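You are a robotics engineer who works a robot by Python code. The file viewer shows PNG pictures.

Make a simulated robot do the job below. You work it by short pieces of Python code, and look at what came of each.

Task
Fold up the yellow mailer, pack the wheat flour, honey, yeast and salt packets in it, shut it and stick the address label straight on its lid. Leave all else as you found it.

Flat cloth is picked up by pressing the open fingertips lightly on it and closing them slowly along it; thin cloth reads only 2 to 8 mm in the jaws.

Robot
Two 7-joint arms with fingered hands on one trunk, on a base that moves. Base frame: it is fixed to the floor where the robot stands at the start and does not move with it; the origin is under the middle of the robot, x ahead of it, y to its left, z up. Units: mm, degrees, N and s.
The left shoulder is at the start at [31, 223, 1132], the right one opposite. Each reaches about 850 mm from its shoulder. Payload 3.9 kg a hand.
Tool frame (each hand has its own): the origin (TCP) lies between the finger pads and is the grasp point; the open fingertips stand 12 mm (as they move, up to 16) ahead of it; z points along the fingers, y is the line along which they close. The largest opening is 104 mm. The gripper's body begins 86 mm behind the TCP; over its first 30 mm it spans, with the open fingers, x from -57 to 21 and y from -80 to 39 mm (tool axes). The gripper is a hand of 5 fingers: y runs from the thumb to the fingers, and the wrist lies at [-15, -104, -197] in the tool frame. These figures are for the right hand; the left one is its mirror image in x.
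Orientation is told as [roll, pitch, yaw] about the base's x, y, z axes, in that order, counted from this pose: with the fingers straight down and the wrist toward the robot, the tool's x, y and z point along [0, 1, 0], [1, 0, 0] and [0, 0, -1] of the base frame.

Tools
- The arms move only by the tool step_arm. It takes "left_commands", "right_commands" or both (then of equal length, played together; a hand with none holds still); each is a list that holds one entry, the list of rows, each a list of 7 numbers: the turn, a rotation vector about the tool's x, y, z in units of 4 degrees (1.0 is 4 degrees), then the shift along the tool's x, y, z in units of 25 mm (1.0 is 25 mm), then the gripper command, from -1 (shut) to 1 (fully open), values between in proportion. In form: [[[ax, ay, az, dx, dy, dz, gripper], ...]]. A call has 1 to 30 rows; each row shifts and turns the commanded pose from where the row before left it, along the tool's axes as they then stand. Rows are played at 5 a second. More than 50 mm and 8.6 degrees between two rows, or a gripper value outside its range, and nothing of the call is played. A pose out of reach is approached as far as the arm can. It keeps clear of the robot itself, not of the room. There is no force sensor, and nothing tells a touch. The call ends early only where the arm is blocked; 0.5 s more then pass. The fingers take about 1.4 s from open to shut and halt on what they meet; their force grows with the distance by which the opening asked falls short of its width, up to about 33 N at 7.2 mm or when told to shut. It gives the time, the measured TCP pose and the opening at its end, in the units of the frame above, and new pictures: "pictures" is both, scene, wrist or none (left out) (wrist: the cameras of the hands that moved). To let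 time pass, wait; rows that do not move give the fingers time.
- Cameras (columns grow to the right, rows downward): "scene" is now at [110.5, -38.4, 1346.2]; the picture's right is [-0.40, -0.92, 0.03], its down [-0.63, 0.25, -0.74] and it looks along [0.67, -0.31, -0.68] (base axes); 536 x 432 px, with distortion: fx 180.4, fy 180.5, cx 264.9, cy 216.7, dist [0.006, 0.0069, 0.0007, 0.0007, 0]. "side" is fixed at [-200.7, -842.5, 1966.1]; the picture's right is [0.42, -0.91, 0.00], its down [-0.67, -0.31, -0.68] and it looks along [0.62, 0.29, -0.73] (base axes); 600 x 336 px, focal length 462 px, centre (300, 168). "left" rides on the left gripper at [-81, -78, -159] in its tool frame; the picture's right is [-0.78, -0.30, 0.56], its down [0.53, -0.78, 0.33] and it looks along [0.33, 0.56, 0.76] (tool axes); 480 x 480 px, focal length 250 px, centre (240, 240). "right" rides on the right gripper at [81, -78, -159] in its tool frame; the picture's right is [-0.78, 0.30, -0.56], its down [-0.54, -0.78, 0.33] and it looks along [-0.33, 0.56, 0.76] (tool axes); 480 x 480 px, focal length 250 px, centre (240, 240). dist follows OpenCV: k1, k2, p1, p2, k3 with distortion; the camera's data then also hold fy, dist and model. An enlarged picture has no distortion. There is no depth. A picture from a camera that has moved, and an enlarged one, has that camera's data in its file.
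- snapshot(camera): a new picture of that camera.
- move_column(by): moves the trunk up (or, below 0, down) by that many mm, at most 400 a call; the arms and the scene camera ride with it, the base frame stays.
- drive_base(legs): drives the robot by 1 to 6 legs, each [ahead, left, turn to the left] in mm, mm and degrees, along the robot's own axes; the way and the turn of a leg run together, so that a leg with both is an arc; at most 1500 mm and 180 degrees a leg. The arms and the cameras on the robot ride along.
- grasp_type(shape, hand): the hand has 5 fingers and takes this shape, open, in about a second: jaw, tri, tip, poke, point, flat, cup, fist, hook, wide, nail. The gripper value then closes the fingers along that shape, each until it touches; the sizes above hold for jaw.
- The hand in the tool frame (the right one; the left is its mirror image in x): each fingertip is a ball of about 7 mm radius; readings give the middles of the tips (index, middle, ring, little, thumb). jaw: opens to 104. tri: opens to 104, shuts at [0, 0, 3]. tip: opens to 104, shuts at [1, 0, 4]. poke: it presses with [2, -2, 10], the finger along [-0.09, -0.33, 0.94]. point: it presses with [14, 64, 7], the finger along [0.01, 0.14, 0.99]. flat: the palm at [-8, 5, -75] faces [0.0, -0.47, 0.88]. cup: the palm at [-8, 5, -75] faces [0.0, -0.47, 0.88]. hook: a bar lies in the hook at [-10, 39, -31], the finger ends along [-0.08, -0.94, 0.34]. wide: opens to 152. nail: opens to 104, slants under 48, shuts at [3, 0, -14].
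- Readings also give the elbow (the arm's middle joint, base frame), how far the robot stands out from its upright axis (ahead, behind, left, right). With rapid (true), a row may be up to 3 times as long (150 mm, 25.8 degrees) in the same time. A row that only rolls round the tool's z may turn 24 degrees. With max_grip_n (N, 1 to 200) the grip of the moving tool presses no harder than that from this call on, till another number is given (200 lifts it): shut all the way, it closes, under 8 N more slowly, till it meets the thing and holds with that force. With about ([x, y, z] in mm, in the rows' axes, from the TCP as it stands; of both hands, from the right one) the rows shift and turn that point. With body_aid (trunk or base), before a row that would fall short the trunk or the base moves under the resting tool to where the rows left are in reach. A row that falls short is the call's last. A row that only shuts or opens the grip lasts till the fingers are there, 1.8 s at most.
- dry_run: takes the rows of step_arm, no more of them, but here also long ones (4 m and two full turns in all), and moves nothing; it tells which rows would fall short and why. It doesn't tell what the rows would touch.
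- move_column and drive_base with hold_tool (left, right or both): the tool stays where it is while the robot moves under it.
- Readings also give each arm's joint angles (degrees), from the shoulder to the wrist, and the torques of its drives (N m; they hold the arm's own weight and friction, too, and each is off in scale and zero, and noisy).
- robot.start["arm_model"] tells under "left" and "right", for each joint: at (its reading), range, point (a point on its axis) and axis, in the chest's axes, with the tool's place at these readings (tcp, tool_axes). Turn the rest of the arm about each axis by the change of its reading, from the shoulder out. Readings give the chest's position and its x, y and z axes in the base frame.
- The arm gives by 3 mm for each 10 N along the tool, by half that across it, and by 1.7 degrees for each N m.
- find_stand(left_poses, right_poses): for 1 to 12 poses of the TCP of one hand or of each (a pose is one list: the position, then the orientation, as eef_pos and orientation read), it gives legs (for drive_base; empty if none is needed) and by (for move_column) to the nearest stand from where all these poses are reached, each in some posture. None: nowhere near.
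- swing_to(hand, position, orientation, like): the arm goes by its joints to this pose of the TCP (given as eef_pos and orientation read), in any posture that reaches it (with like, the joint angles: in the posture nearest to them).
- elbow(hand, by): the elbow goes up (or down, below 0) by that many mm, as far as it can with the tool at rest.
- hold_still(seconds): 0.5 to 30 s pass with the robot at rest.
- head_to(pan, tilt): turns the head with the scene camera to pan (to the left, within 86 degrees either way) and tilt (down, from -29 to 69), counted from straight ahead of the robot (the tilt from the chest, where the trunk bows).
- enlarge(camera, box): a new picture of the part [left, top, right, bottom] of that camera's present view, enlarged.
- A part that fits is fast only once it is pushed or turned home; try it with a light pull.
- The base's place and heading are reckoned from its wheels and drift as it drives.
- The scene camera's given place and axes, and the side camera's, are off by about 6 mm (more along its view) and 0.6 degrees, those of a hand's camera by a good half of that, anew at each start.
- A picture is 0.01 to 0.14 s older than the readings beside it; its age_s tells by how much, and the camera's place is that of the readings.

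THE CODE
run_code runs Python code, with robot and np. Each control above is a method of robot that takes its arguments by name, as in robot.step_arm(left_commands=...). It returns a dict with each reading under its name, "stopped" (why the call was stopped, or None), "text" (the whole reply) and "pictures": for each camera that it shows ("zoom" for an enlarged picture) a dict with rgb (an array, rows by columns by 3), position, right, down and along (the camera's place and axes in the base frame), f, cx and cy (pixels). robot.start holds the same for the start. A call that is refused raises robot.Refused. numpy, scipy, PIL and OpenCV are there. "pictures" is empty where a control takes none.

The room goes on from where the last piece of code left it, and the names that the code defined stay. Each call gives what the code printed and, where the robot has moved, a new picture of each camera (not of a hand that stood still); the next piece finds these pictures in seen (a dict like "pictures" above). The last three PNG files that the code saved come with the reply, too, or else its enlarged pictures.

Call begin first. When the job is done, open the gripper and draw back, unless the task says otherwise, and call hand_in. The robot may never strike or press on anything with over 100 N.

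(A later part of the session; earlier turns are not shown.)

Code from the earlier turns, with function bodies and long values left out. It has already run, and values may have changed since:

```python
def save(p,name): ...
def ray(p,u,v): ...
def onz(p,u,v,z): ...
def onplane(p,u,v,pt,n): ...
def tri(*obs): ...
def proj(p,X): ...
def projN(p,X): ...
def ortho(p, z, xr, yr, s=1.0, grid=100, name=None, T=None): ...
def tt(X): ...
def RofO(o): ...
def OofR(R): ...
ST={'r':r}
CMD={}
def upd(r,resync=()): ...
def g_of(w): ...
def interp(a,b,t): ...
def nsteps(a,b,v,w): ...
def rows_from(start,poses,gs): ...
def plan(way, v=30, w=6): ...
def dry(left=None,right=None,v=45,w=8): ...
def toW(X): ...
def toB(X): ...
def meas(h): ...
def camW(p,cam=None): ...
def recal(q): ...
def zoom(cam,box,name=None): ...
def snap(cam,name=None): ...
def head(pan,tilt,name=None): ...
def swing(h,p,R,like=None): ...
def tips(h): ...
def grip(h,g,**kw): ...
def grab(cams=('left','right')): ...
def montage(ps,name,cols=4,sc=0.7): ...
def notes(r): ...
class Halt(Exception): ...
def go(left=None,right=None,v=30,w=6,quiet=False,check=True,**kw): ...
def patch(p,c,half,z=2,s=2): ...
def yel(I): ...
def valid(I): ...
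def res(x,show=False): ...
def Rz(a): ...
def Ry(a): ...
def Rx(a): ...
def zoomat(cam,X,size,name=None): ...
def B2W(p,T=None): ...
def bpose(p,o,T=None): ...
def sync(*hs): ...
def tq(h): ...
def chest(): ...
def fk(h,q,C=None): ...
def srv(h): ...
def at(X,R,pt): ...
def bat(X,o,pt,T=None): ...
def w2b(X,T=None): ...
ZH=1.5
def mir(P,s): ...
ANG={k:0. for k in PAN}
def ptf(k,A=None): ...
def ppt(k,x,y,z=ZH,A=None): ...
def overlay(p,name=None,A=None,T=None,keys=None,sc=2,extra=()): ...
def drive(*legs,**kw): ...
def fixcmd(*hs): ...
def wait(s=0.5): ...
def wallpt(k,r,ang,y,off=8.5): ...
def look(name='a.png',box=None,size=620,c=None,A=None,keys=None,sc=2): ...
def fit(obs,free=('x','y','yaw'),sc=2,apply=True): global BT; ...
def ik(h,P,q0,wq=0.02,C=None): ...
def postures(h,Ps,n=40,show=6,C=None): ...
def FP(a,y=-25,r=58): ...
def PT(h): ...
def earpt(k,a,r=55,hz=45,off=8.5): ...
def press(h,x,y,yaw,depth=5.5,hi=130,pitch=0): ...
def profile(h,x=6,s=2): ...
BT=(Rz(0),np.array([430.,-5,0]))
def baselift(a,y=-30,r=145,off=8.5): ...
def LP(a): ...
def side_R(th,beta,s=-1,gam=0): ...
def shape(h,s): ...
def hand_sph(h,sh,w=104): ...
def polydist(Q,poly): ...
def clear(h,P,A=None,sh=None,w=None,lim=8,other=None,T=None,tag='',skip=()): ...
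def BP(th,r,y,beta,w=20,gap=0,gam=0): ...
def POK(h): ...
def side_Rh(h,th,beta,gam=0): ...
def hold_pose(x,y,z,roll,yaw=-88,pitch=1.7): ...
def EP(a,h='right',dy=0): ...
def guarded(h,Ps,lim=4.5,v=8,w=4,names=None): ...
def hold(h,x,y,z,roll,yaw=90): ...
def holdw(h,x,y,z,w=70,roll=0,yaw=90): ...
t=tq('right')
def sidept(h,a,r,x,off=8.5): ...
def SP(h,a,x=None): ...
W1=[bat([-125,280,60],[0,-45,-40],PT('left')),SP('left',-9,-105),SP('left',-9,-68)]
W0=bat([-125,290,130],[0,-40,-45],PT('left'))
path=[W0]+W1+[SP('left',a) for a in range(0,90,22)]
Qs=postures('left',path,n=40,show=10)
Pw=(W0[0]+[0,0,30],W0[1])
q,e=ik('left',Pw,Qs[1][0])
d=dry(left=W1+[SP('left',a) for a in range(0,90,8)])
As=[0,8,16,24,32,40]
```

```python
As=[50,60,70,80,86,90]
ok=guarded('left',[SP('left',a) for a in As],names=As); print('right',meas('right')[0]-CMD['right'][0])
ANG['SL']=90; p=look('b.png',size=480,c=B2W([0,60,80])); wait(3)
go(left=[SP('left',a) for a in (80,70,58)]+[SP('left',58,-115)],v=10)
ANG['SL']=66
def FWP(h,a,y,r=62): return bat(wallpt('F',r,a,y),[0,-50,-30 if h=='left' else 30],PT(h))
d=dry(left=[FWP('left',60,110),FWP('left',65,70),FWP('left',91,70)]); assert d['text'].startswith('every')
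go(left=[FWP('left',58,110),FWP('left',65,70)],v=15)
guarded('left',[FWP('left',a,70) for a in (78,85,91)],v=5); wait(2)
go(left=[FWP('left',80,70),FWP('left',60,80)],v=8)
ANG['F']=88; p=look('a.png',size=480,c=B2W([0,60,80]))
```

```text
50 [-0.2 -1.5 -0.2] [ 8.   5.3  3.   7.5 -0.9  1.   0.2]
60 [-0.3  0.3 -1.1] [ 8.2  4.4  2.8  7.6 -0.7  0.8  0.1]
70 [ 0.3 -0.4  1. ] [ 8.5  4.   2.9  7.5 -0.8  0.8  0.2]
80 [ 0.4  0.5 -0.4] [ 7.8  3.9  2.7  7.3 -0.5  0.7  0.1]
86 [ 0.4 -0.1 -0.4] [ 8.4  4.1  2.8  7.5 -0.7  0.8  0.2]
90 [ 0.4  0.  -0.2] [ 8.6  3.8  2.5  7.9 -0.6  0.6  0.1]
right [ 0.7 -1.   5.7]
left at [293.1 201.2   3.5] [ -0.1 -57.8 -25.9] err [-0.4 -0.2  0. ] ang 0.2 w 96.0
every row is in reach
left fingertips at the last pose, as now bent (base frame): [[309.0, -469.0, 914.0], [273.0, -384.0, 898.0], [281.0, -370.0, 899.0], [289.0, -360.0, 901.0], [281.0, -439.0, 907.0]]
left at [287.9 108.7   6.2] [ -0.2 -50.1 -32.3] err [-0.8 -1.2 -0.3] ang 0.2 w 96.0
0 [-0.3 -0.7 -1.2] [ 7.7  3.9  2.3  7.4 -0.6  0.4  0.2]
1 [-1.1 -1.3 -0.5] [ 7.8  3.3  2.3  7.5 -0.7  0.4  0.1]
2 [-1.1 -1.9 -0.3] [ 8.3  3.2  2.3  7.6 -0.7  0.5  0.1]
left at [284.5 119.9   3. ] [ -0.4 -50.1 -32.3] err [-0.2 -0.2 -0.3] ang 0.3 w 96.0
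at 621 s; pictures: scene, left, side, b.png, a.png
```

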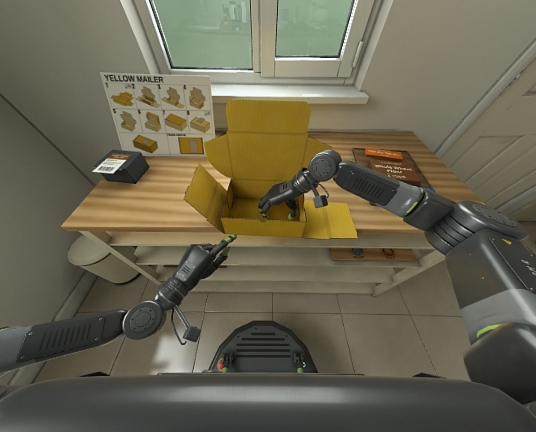

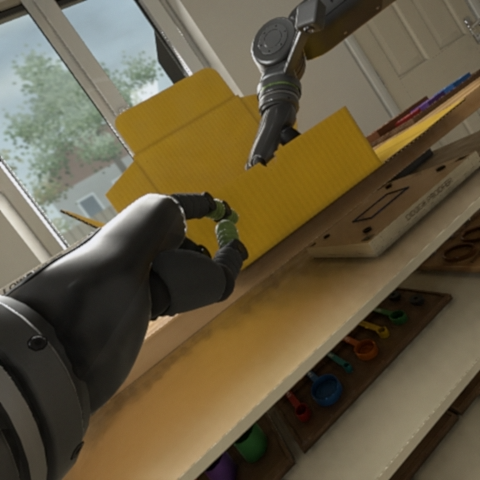

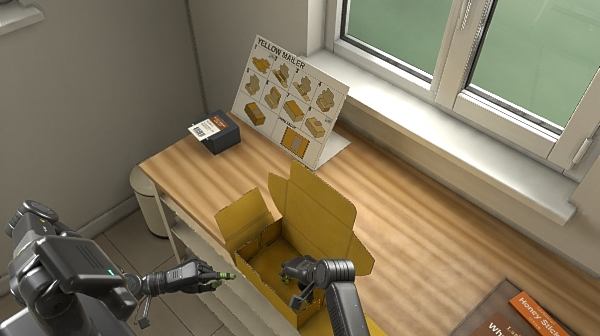

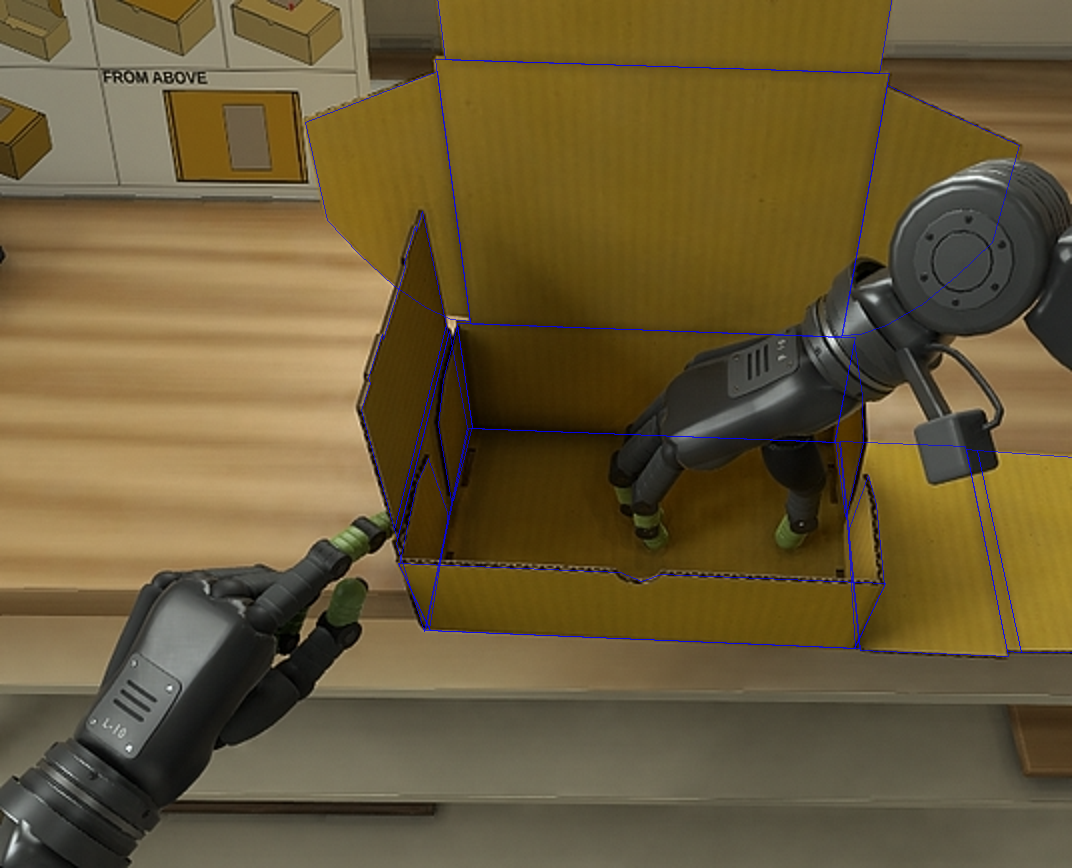

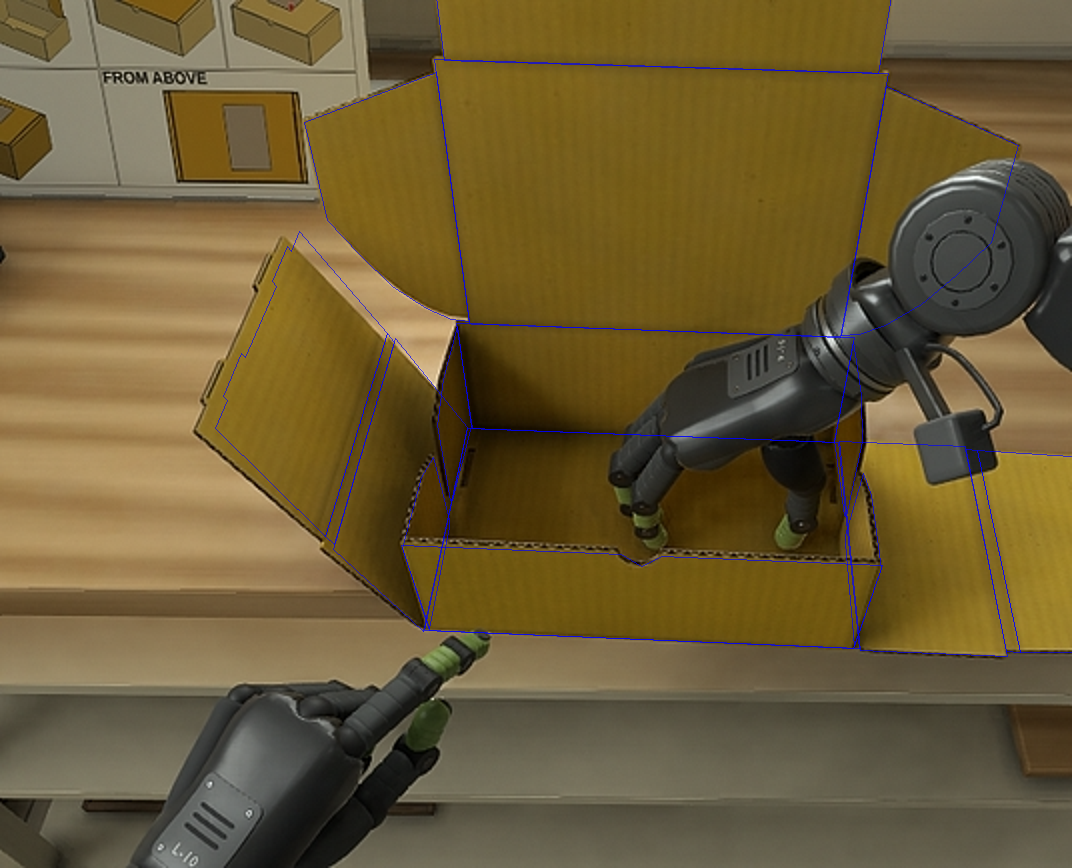

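```python
ANG.update(F=89,SL=63)
def RP(h,phi,S=90,r=50,x0=-14,extra=0):
    s=1 if h=='left' else -1; n='L' if s==1 else 'R'
    A={**ANG,'S'+n:S,'P'+n:phi/2,'I'+n:phi/2}
    f=ppt('I'+n,x0,s*(213.5+r),ZH-8.5,A)
    if phi>=90:
        t=np.array([x0,s*134.,np.interp(phi,[90,120,150,180],[68,55,42,34])]); d=f-t; w=np.linalg.norm(d)-15-extra
        pitch=-np.degrees(np.arctan2(d[2],abs(d[1])))
    else:
        w=np.interp(phi,[0,45,90],[80,75,57.5]); pitch=np.interp(phi,[0,30,60,90],[-52,-45,-34,-24.4])
    return bat(f,[0,pitch,-90*s],[0,w/2+7.5+extra/2,3.5])+(g_of(w),),{k:A[k] for k in ('S'+n,'P'+n,'I'+n)}
ST8=[(0,55),(8,70),(15,85),(20,90),(40,90),(60,90),(75,90),(90,90),(105,90),(120,90),(135,90),(150,90),(165,90),(180,90)]
for ph,S_ in ST8:
    P,A=RP('left',ph,S_); clear('left',P,A,sh='jaw',tag=(ph,S_,round((P[2]+1)*52)),other=CMD['right'],lim=6)
W0=bat([-60,300,190],[0,-45,-70],[0,50,3])
Qs=postures('left',[W0]+[RP('left',*x)[0] for x in ST8[::2]],n=30,show=6); print(ST['r']['left_joint angles'])
```

```text
(0, 55, 80) {'mid/IL': -4.4, 'midtip/IL': -0.3, 'idxtip/IL': 0.2, 'ringtip/IL': 0.5, 'idx/IL': 1.9, 'ring/IL': 2.1}
(8, 70, 79) {'midtip/IL': -0.2, 'idxtip/IL': 0.2, 'mid/IL': 1.0, 'ringtip/IL': 1.8}
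(15, 85, 78) {'midtip/IL': -0.2, 'idxtip/IL': 0.1, 'ringtip/IL': 2.7, 'mid/IL': 4.0}
(20, 90, 78) {'midtip/IL': -0.1, 'idxtip/IL': 0.1, 'ringtip/IL': 3.0, 'mid/IL': 5.1}
(40, 90, 76) {'midtip/IL': -0.1, 'idxtip/IL': 0.0, 'ringtip/IL': 3.4}
(60, 90, 69) {'idxtip/IL': -0.0, 'midtip/IL': 0.0, 'ringtip/IL': 3.5}
(75, 90, 63) {'idxtip/IL': -0.0, 'midtip/IL': 0.1, 'ringtip/IL': 3.5}
(90, 90, 57) {'idxtip/IL': 0.0, 'midtip/IL': 0.2, 'thtip/SL': 1.0, 'ringtip/IL': 3.4, 'thtip/FL': 4.5}
(105, 90, 56) {'idxtip/IL': 0.1, 'midtip/IL': 0.3, 'thtip/SL': 0.8, 'ringtip/IL': 3.2, 'thtip/FL': 4.3, 'th/SL': 5.5}
(120, 90, 51) {'idxtip/IL': 0.1, 'midtip/IL': 0.3, 'thtip/SL': 0.7, 'ringtip/IL': 2.9, 'thtip/FL': 4.2, 'th/SL': 4.9}
(135, 90, 44) {'idxtip/IL': 0.2, 'midtip/IL': 0.4, 'thtip/SL': 0.7, 'ringtip/IL': 2.5, 'thtip/FL': 4.2, 'th/SL': 4.5}
(150, 90, 35) {'idxtip/IL': 0.4, 'midtip/IL': 0.5, 'thtip/SL': 0.6, 'ringtip/IL': 1.9, 'thtip/FL': 4.1, 'th/SL': 4.7}
(165, 90, 24) {'idxtip/IL': -0.1, 'midtip/IL': -0.1, 'thtip/SL': 0.1, 'ringtip/IL': 0.7, 'thtip/FL': 3.6, 'th/SL': 4.0, 'littip/IL': 5.5}
(180, 90, 12) {'idxtip/IL': -1.3, 'midtip/IL': -1.3, 'ringtip/IL': -1.3, 'thtip/SL': -0.7, 'littip/IL': 0.7, 'lit/IL': 1.9, 'idxtip/FL': 2.7, 'ringtip/BL': 2.7, 'midtip/FL': 2.8}
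mg 31 [ 65.  85. -69.  90.  -8.  67.  85.] [  96.   42. -101.   92.  -58.   55.  124.] elbow [ 17. 554. 265.]
mg 29 [ 54.  84. -57.  90. -10.  67.  86.] [ 87.  43. -89.  92. -66.  61. 128.] elbow [ 16. 553. 258.]
mg 26 [ 34.  81. -32.  90. -15.  68.  90.] [ 74.  41. -69.  92. -77.  71. 132.] elbow [ 14. 551. 239.]
mg 25 [ 30.  80. -27.  90. -17.  68.  92.] [ 72.  40. -66.  92. -79.  73. 132.] elbow [ 14. 550. 232.]
mg 21 [ 18.  65.   1.  90. -37.  76. 107.] [ 65.  37. -55.  92. -85.  80. 133.] elbow [ 23. 526. 154.]
mg 21 [ 18.  64.   2.  90. 141. -77. -71.] [ 64.  37. -54.  92.  94. -80. -47.] elbow [ 24. 523. 147.]
[22.7, 67.7, -77.1, 136.5, 108.6, 43.2, -69.2]
at 621 s; pictures: none, as the robot has not moved
```

```python
W1=[bat([-125,200,90],[0,-48,-40],PT('left')),bat([-110,290,140],[0,-45,-60],PT('left'))]
go(left=W1); shape('left','jaw')
P0=RP('left',0,55)[0]; Pa=(P0[0]+BT[0]@[0,45,0],P0[1],P0[2])
d=dry(left=[Pa]+[RP('left',*x)[0] for x in ST8]); assert d['text'].startswith('every')
go(left=Pa); go(left=P0,v=15); fixcmd('left'); print(ST['r']['left_joint angles'])
def roll_steps(h,steps,lim=5):
    oh='right' if h=='left' else 'left'
    for x in steps:
        P,A=RP(h,*x); go(**{h:P},v=6,w=3,quiet=True); e=meas(h)[0]-CMD[h][0]; ANG.update(A)
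        print(x,e,tq(h),'w',ST['r'][h+'_width'],round((P[2]+1)*52),'hold',meas(oh)[0]-CMD[oh][0])
        if np.linalg.norm(e)>lim: print('LOAD'); return False
    return True
roll_steps('left',ST8[1:6])
kl=['SL','PL','IL','FL','BL','base']
p=look('a.png',size=400,c=B2W([0,70,80]),keys=kl); overlay(snap('left'),'b.png',keys=kl)
```

```text
left at [320.2 340.6  96.1] [  0.2 -45.1 -62.2] err [ 0.5 -1.7 -0.1] ang 0.4 w 96.0
left jaw [[-6.5, 57.5, 3.5], [11.5, 58.8, 3.9], [27.3, 58.8, 0.1], [42.9, 57.6, -19.0], [0.1, -60.0, 0.7]]
every row is in reach
left fingertips at the last pose, as now bent (base frame): [[369.0, -501.0, 885.0], [384.0, -508.0, 884.0], [399.0, -515.0, 888.0], [414.0, -519.0, 907.0], [418.0, -394.0, 887.0]]
left at [426.1 288.6  75.4] [ -0.3 -52.2 -92.3] err [ 2.1 -0.8 -0.6] ang 0.3 w 79.7
left at [423.8 243.3  76.1] [ -0.2 -52.2 -92.2] err [ 1.7 -1.1  0.1] ang 0.2 w 79.1
[51.1, 49.7, -45.1, 64.1, -28.3, 87.9, 86.7]
(8, 70) [-0.8 -0.3  0.5] [14.   3.4  3.6  5.1  0.9  0.1  0.1] w 79.0 79 hold [ 1.  -0.9  5.7]
(15, 85) [-0.4  0.1  1.4] [14.   2.2  3.8  5.   0.8  0.1  0. ] w 78.7 78 hold [ 1.  -1.   5.7]
(20, 90) [-0.3  0.9 -0.4] [14.   1.4  3.8  4.8  0.7 -0.1  0.1] w 77.6 78 hold [ 1.  -1.   5.7]
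(40, 90) [-1.5  0.6  0.3] [14.6  0.7  3.3  4.8  0.6  0.1  0.1] w 75.5 76 hold [ 1.  -0.9  5.7]
(60, 90) [-1.5  1.4  2.2] [14.2  1.   3.6  4.7  0.5 -0.1  0.1] w 67.6 69 hold [ 1.  -1.   5.7]
at 637 s; pictures: scene, left, side, a.png, b.png
```

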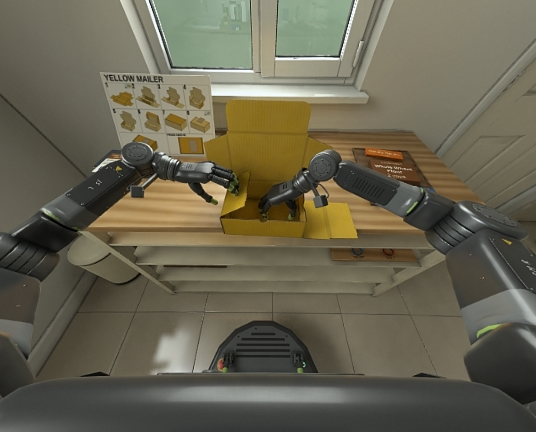

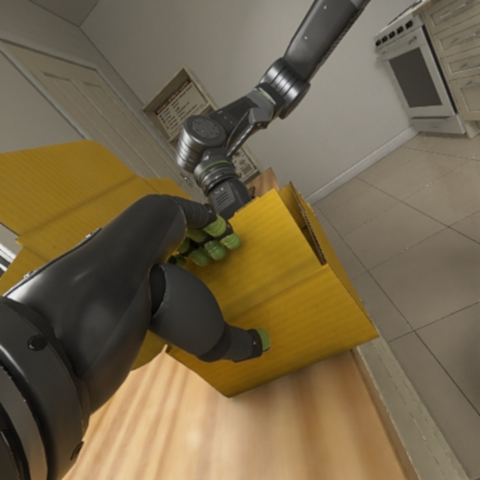

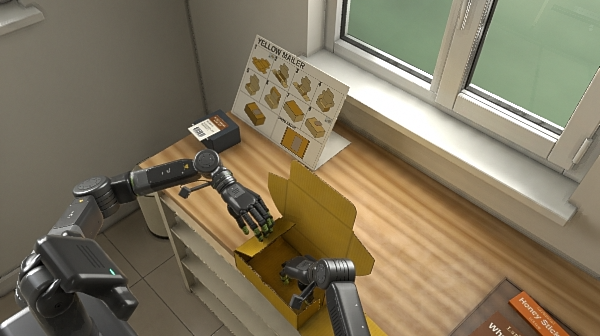

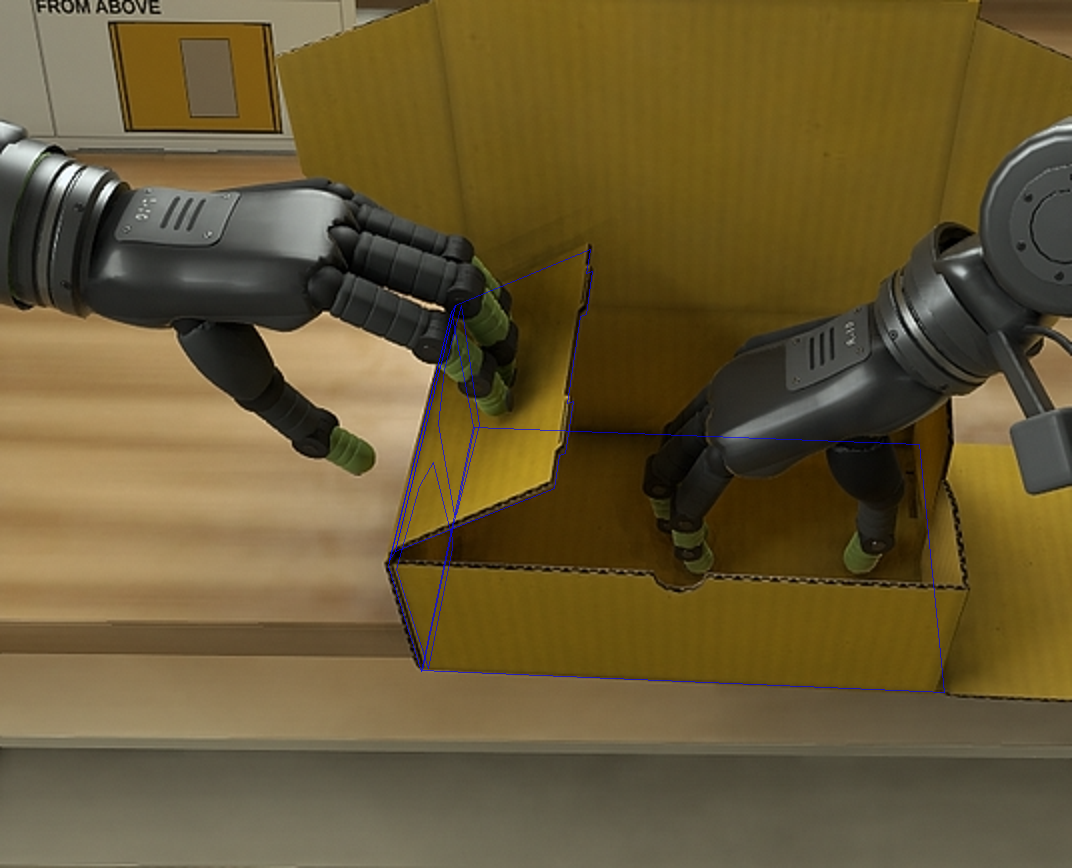

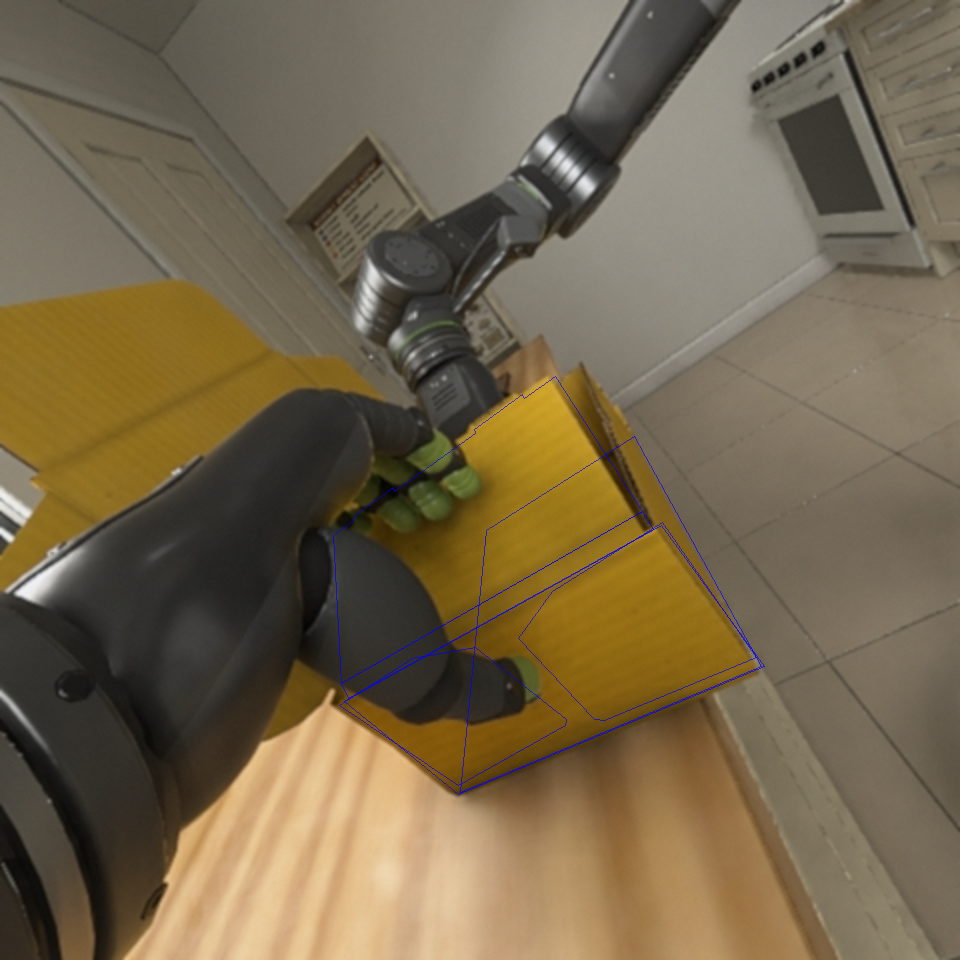

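```python
roll_steps('left',ST8[6:10])
p=look('a.png',size=300,c=B2W([0,70,70]),keys=kl); overlay(snap('right'),'b.png',keys=kl)
```

```text
(75, 90) [-0.9  1.   0.4] [14.1  0.3  3.6  4.3  0.4 -0.2  0.1] w 61.3 63 hold [ 1.  -1.1  5.7]
(90, 90) [0.1 0.2 0.7] [15.  -0.3  3.7  3.4  0.5 -0.1  0.1] w 58.6 57 hold [ 1.1 -1.2  5.6]
(105, 90) [-0.7  0.8  1.4] [15.  -0.3  3.1  3.8  0.2 -0.1  0.1] w 55.9 56 hold [ 1.  -1.3  5.7]
(120, 90) [-0.  -0.1  2.3] [15.1 -0.2  3.5  2.4  0.1 -0.1  0.1] w 51.2 51 hold [ 1.  -1.3  5.7]
at 641 s; pictures: scene, left, side, a.png, b.png
```

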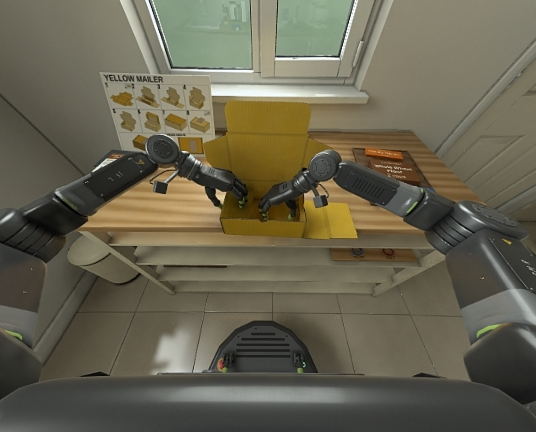

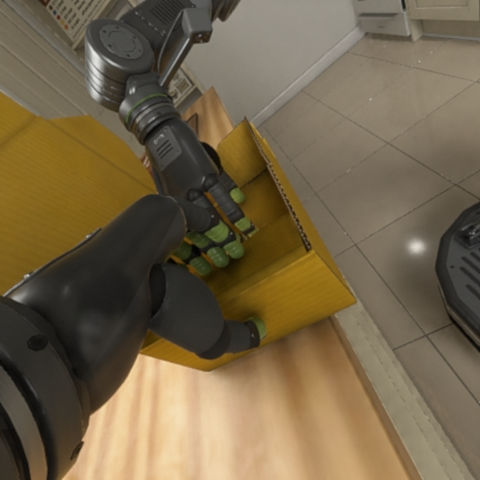

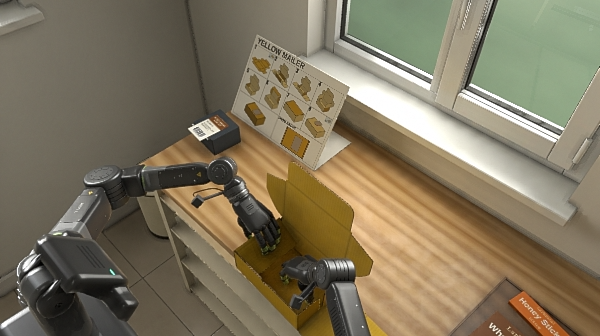

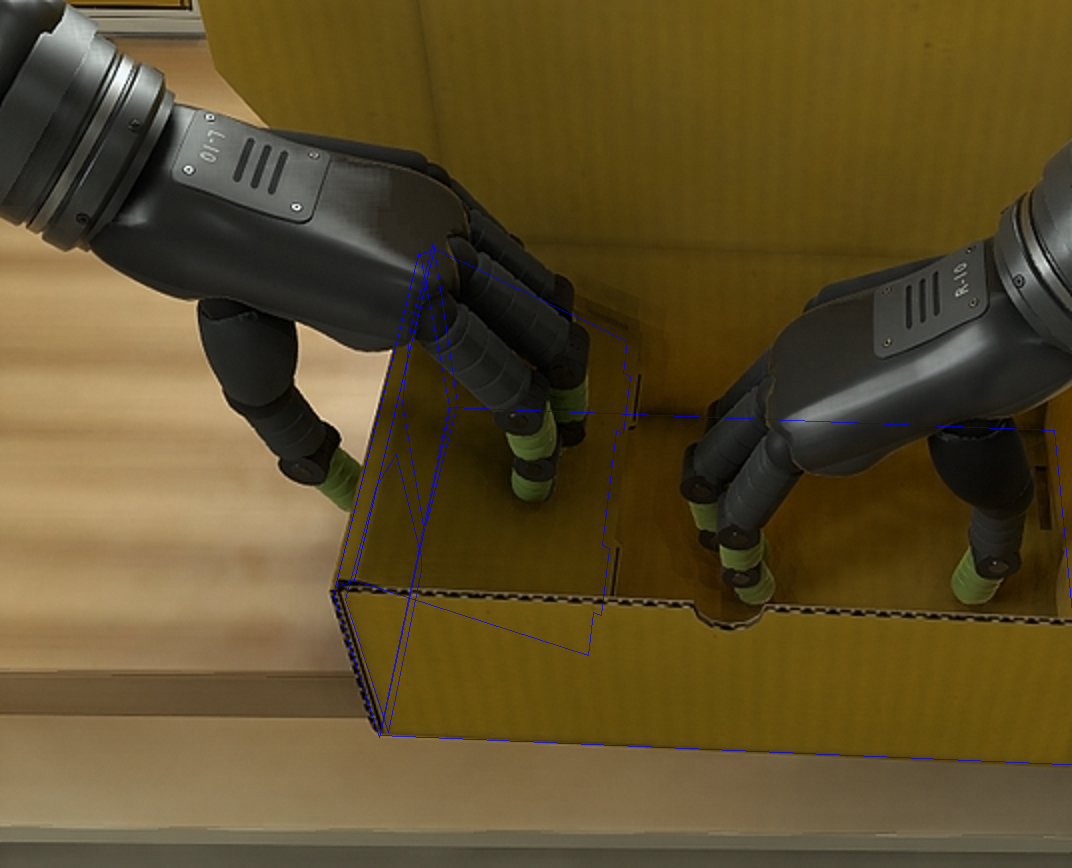

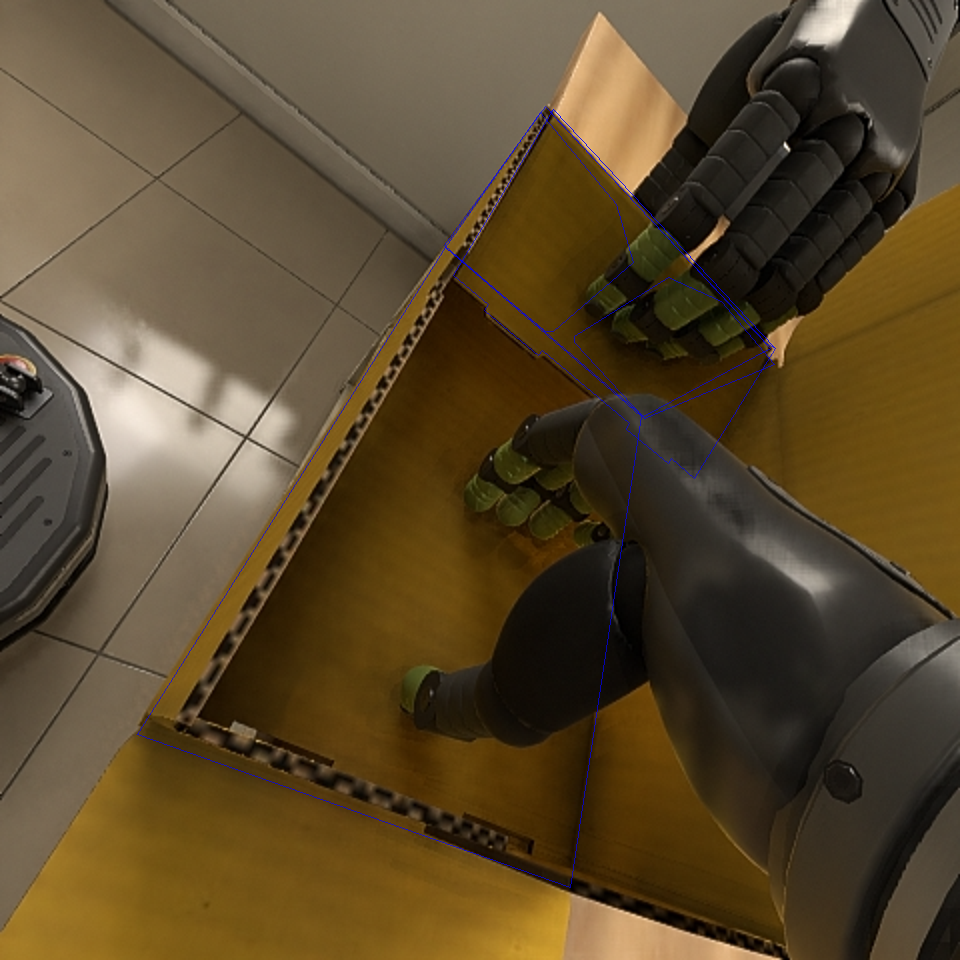

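```python
roll_steps('left',[(135,90),(150,90),(158,90),(165,90)])
print(w2b(tips('left')))
p=look('a.png',size=260,c=B2W([0,80,50]),keys=kl); overlay(zoomat('right',B2W([0,105,20]),200),'b.png',keys=['base'])
```

```text
(135, 90) [0.8 1.2 0.9] [14.4 -0.6  3.5  2.6  0.2 -0.1  0.1] w 42.8 44 hold [ 1.  -1.3  5.6]
(150, 90) [ 0.2  0.1 -0.1] [14.7 -0.4  3.6  3.7  0.3 -0.1  0.1] w 34.5 35 hold [ 1.  -1.3  5.6]
(158, 90) [-0.4  1.6  0.8] [14.8 -2.3  3.5  3.6  0.5 -0.4  0.1] w 28.6 30 hold [ 1.  -1.1  5.7]
(165, 90) [0.6 1.4 0.9] [14.1 -1.7  3.1  3.1  0.2 -0.1  0.1] w 23.1 24 hold [ 1.  -1.3  5.6]
[[-19.   97.7  40.7]
 [ -2.2  97.8  40.1]
 [ 15.1  97.5  44.5]
 [ 29.4  99.3  55.8]
 [-13.5 131.   40.3]]
at 645 s; pictures: scene, left, side, a.png, b.png
```

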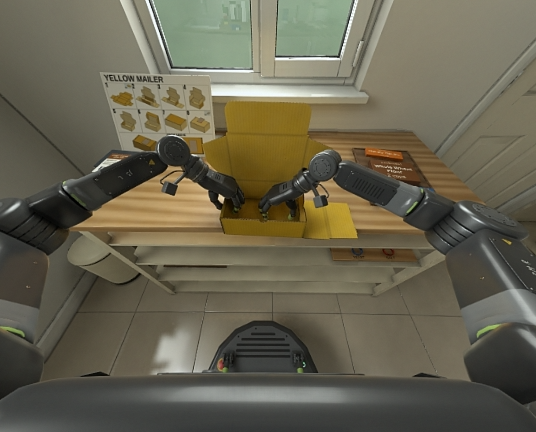

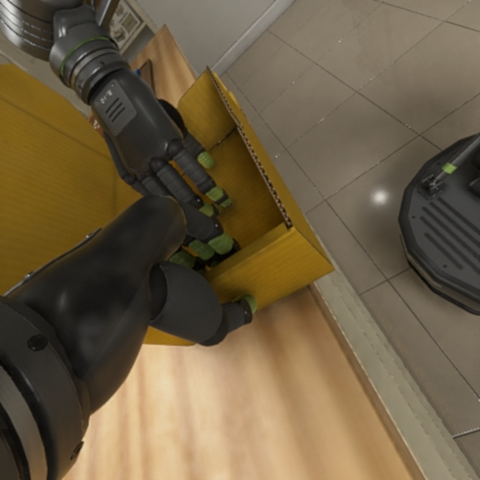

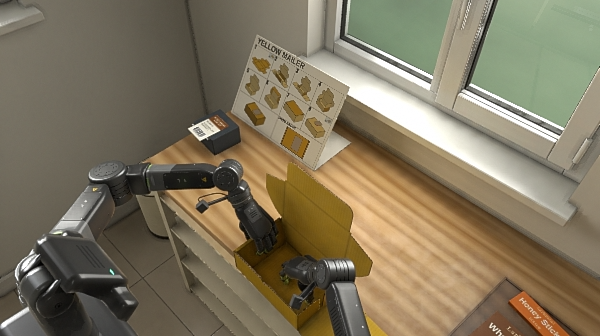

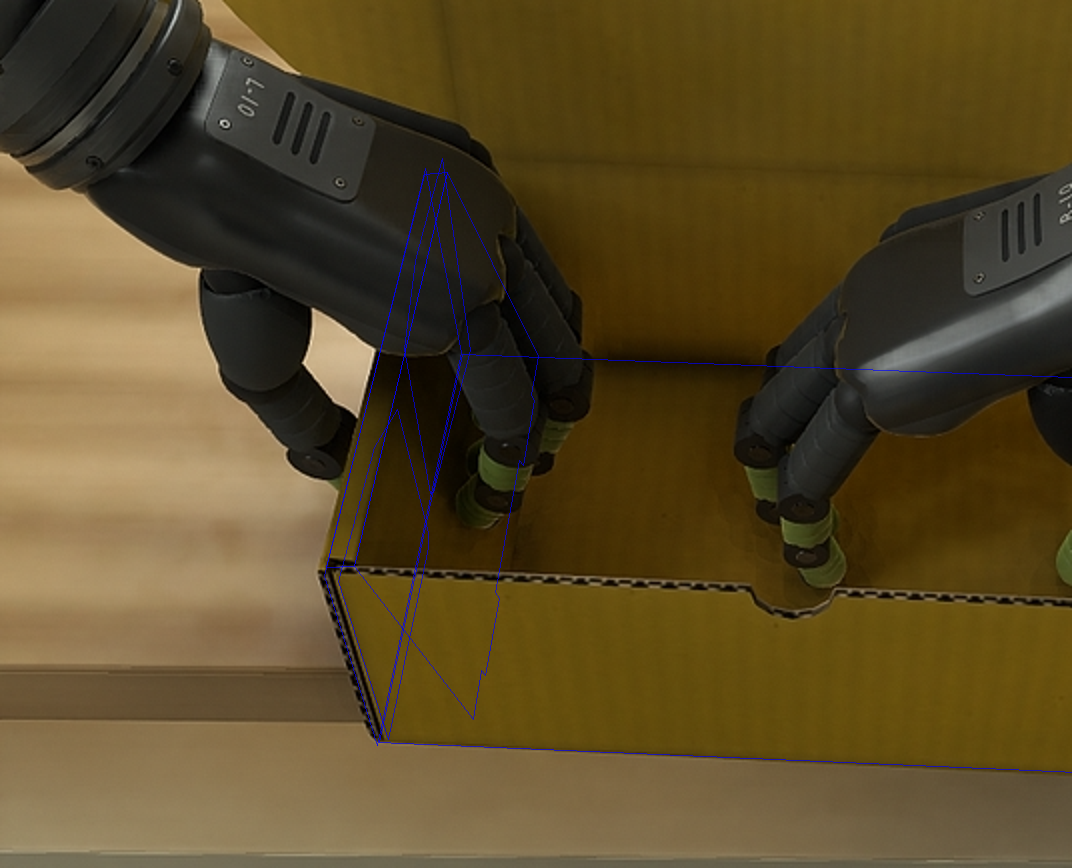

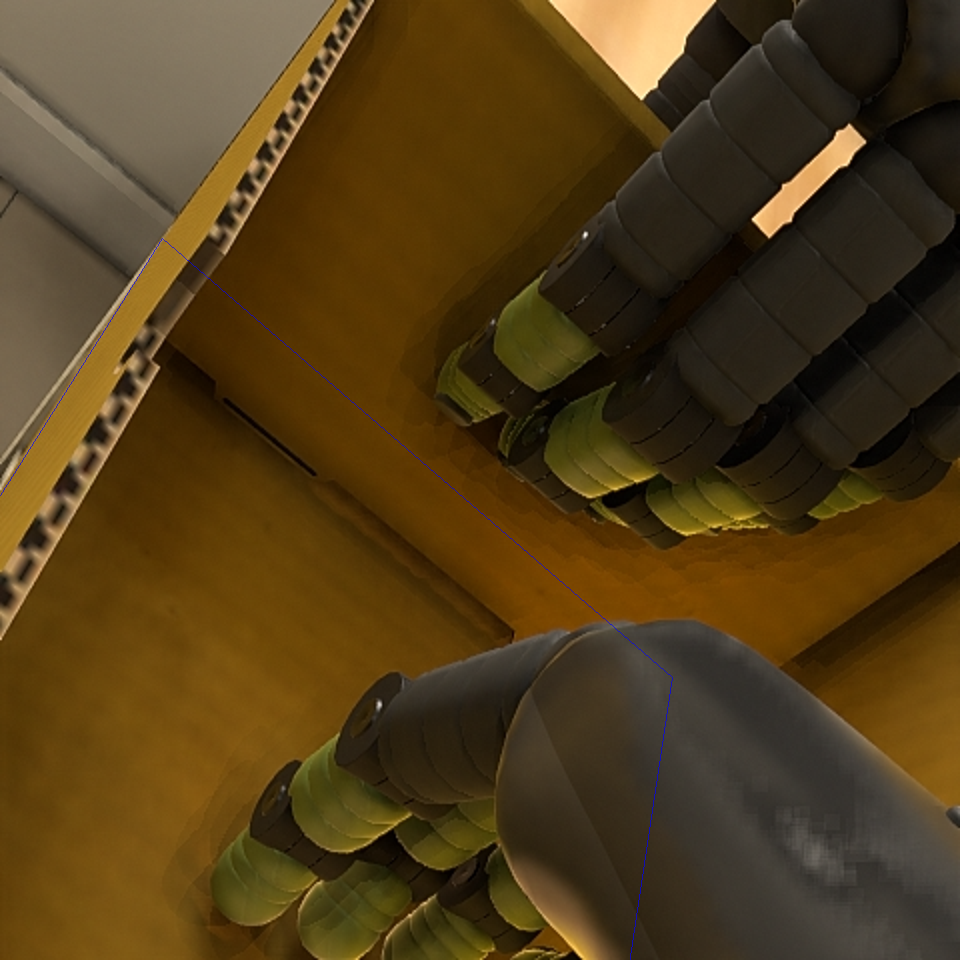

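```python
roll_steps('left',[(172,90),(180,90)])
print(w2b(tips('left')))
z1=zoomat('right',B2W([-20,112,10]),130)
grip('left',-1,max_grip_n=20); print(w2b(tips('left')),meas('left')[0]-CMD['left'][0],tq('left'))
z2=zoomat('right',B2W([-20,112,10]),130)
montage([overlay(z1,keys=['base'],sc=1.5),overlay(z2,keys=['base'],sc=1.5)],'b.png',sc=1)
p=look('a.png',size=260,c=B2W([0,80,50]),keys=kl)
```

```text
(172, 90) [-0.2 -1.7  3.8] [13.2 -0.4  2.   2.3 -0.5  0.4  0.1] w 21.1 18 hold [ 0.8 -1.5  5.7]
(180, 90) [-0.3 -3.   6. ] [11.4  1.4  1.4  1.  -0.7  0.8  0.1] w 18.7 12 hold [ 2.  -1.6  7. ]
LOAD
[[-20.  100.6  40.7]
 [ -2.7 100.5  40.7]
 [ 13.3 100.6  43.1]
 [ 27.4 103.9  56.5]
 [-13.7 130.1  42.2]]
left w 17.8 [[-5.1, 16.2, 3.1], [11.5, 17.2, 3.1], [28.3, 16.0, -0.6], [41.7, 13.9, -12.6], [0.4, -12.4, 1.1]] 
[[-19.4 102.   40.6]
 [ -2.8 101.   40.7]
 [ 14.  102.2  44.4]
 [ 27.4 104.4  56.4]
 [-13.8 130.6  42.2]] [-0.3 -2.5  6. ] [11.9  1.   1.1  1.7 -0.7  0.8  0.1]
at 647 s; pictures: scene, left, side, b.png, a.png
```

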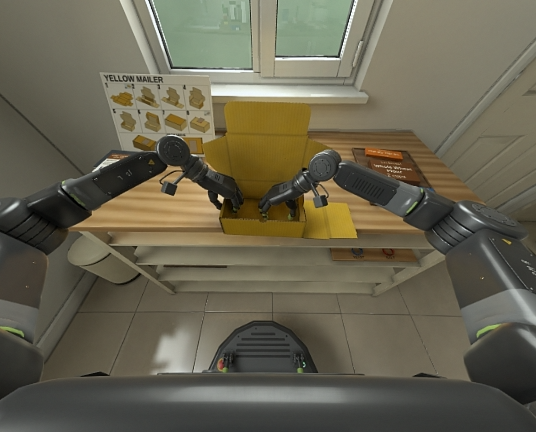

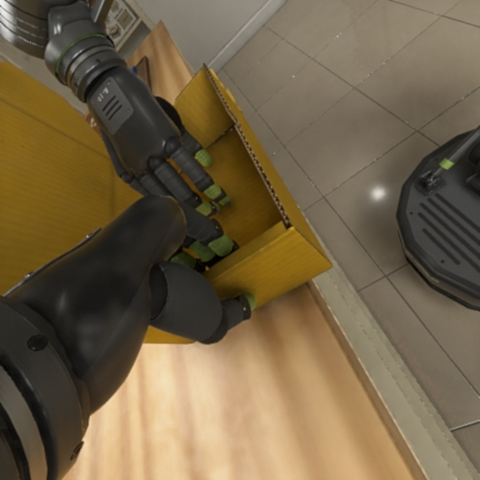

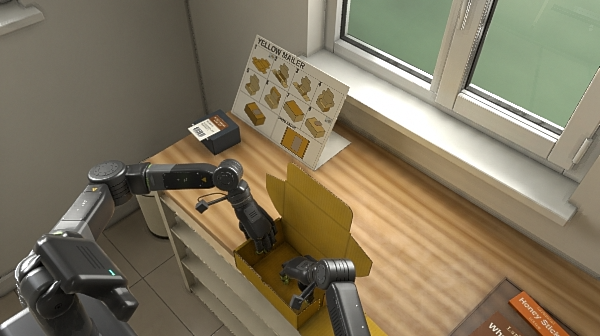

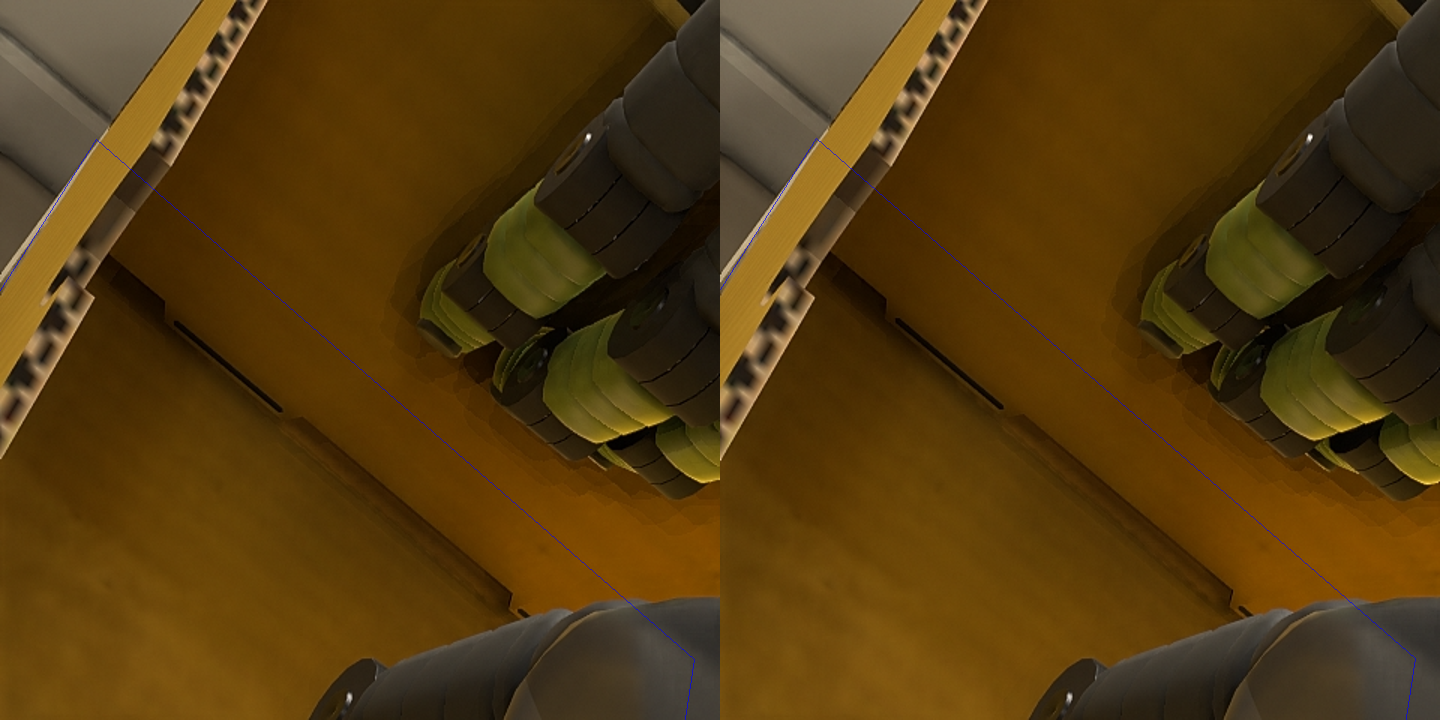

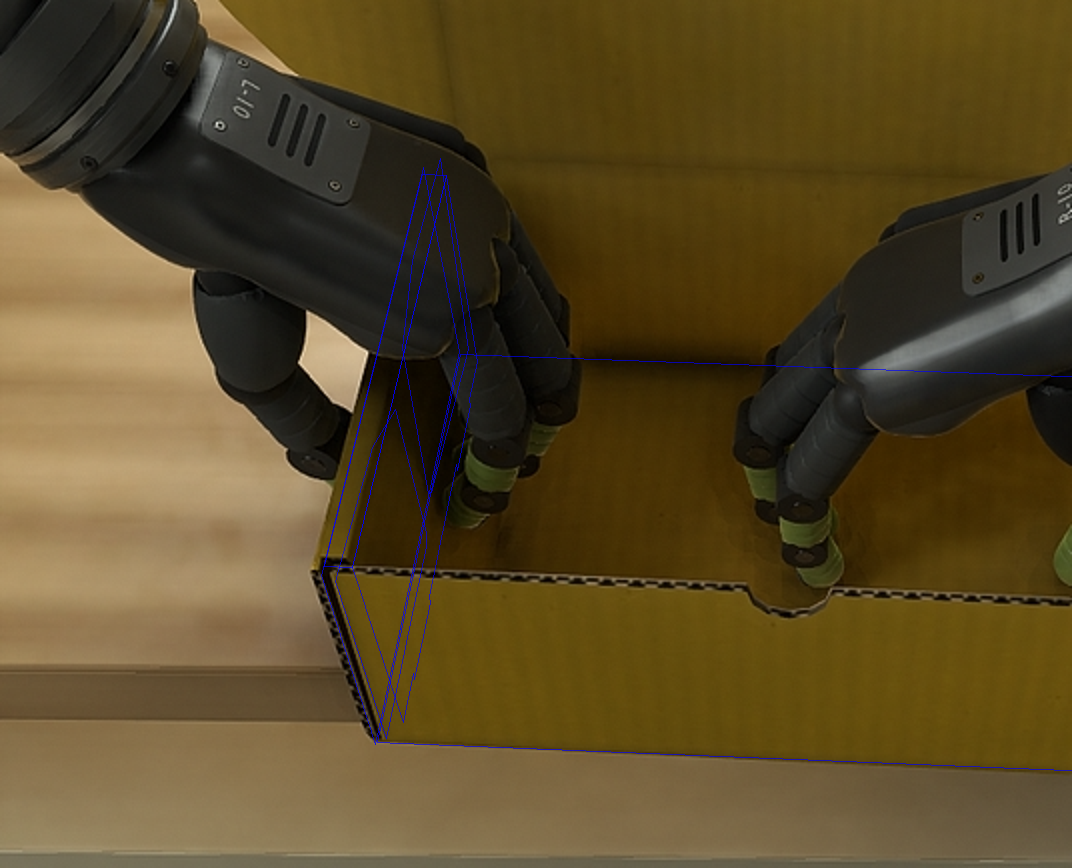

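```python
c=CMD['left']; print(w2b(c[0]),w2b(meas('left')[0]))
for dz in (5,8,10.5):
    go(left=(c[0]+BT[0]@[0,-1.5,dz],c[1],-1),v=3,quiet=True,max_grip_n=20); print(dz,meas('left')[0]-CMD['left'][0],ST['r']['left_width'],tq('left'),meas('right')[0]-CMD['right'][0])
z2=zoomat('right',B2W([-20,112,10]),130); overlay(z2,'b.png',keys=['base'])
p=look('a.png',size=260,c=B2W([0,80,50]),keys=kl)
```

```text
[-14.  120.7  37.5] [-14.2 118.3  43.5]
5 [ 0.1 -1.1  1.5] 18.4 [14.9  0.6  2.9  2.5 -0.   0.6  0.2] [ 2.2 -1.5  6.9]
8 [-0.8 -0.8 -1.4] 18.4 [16.2  0.8  4.1  3.   0.1  0.3  0.2] [ 2.2 -1.1  7. ]
10.5 [-1.4 -0.2  0.1] 15.0 [18.3 -1.1  5.8  3.2  0.7 -0.5  0.2] [ 1.5 -1.6  6.8]
at 650 s; pictures: scene, left, side, b.png, a.png
```

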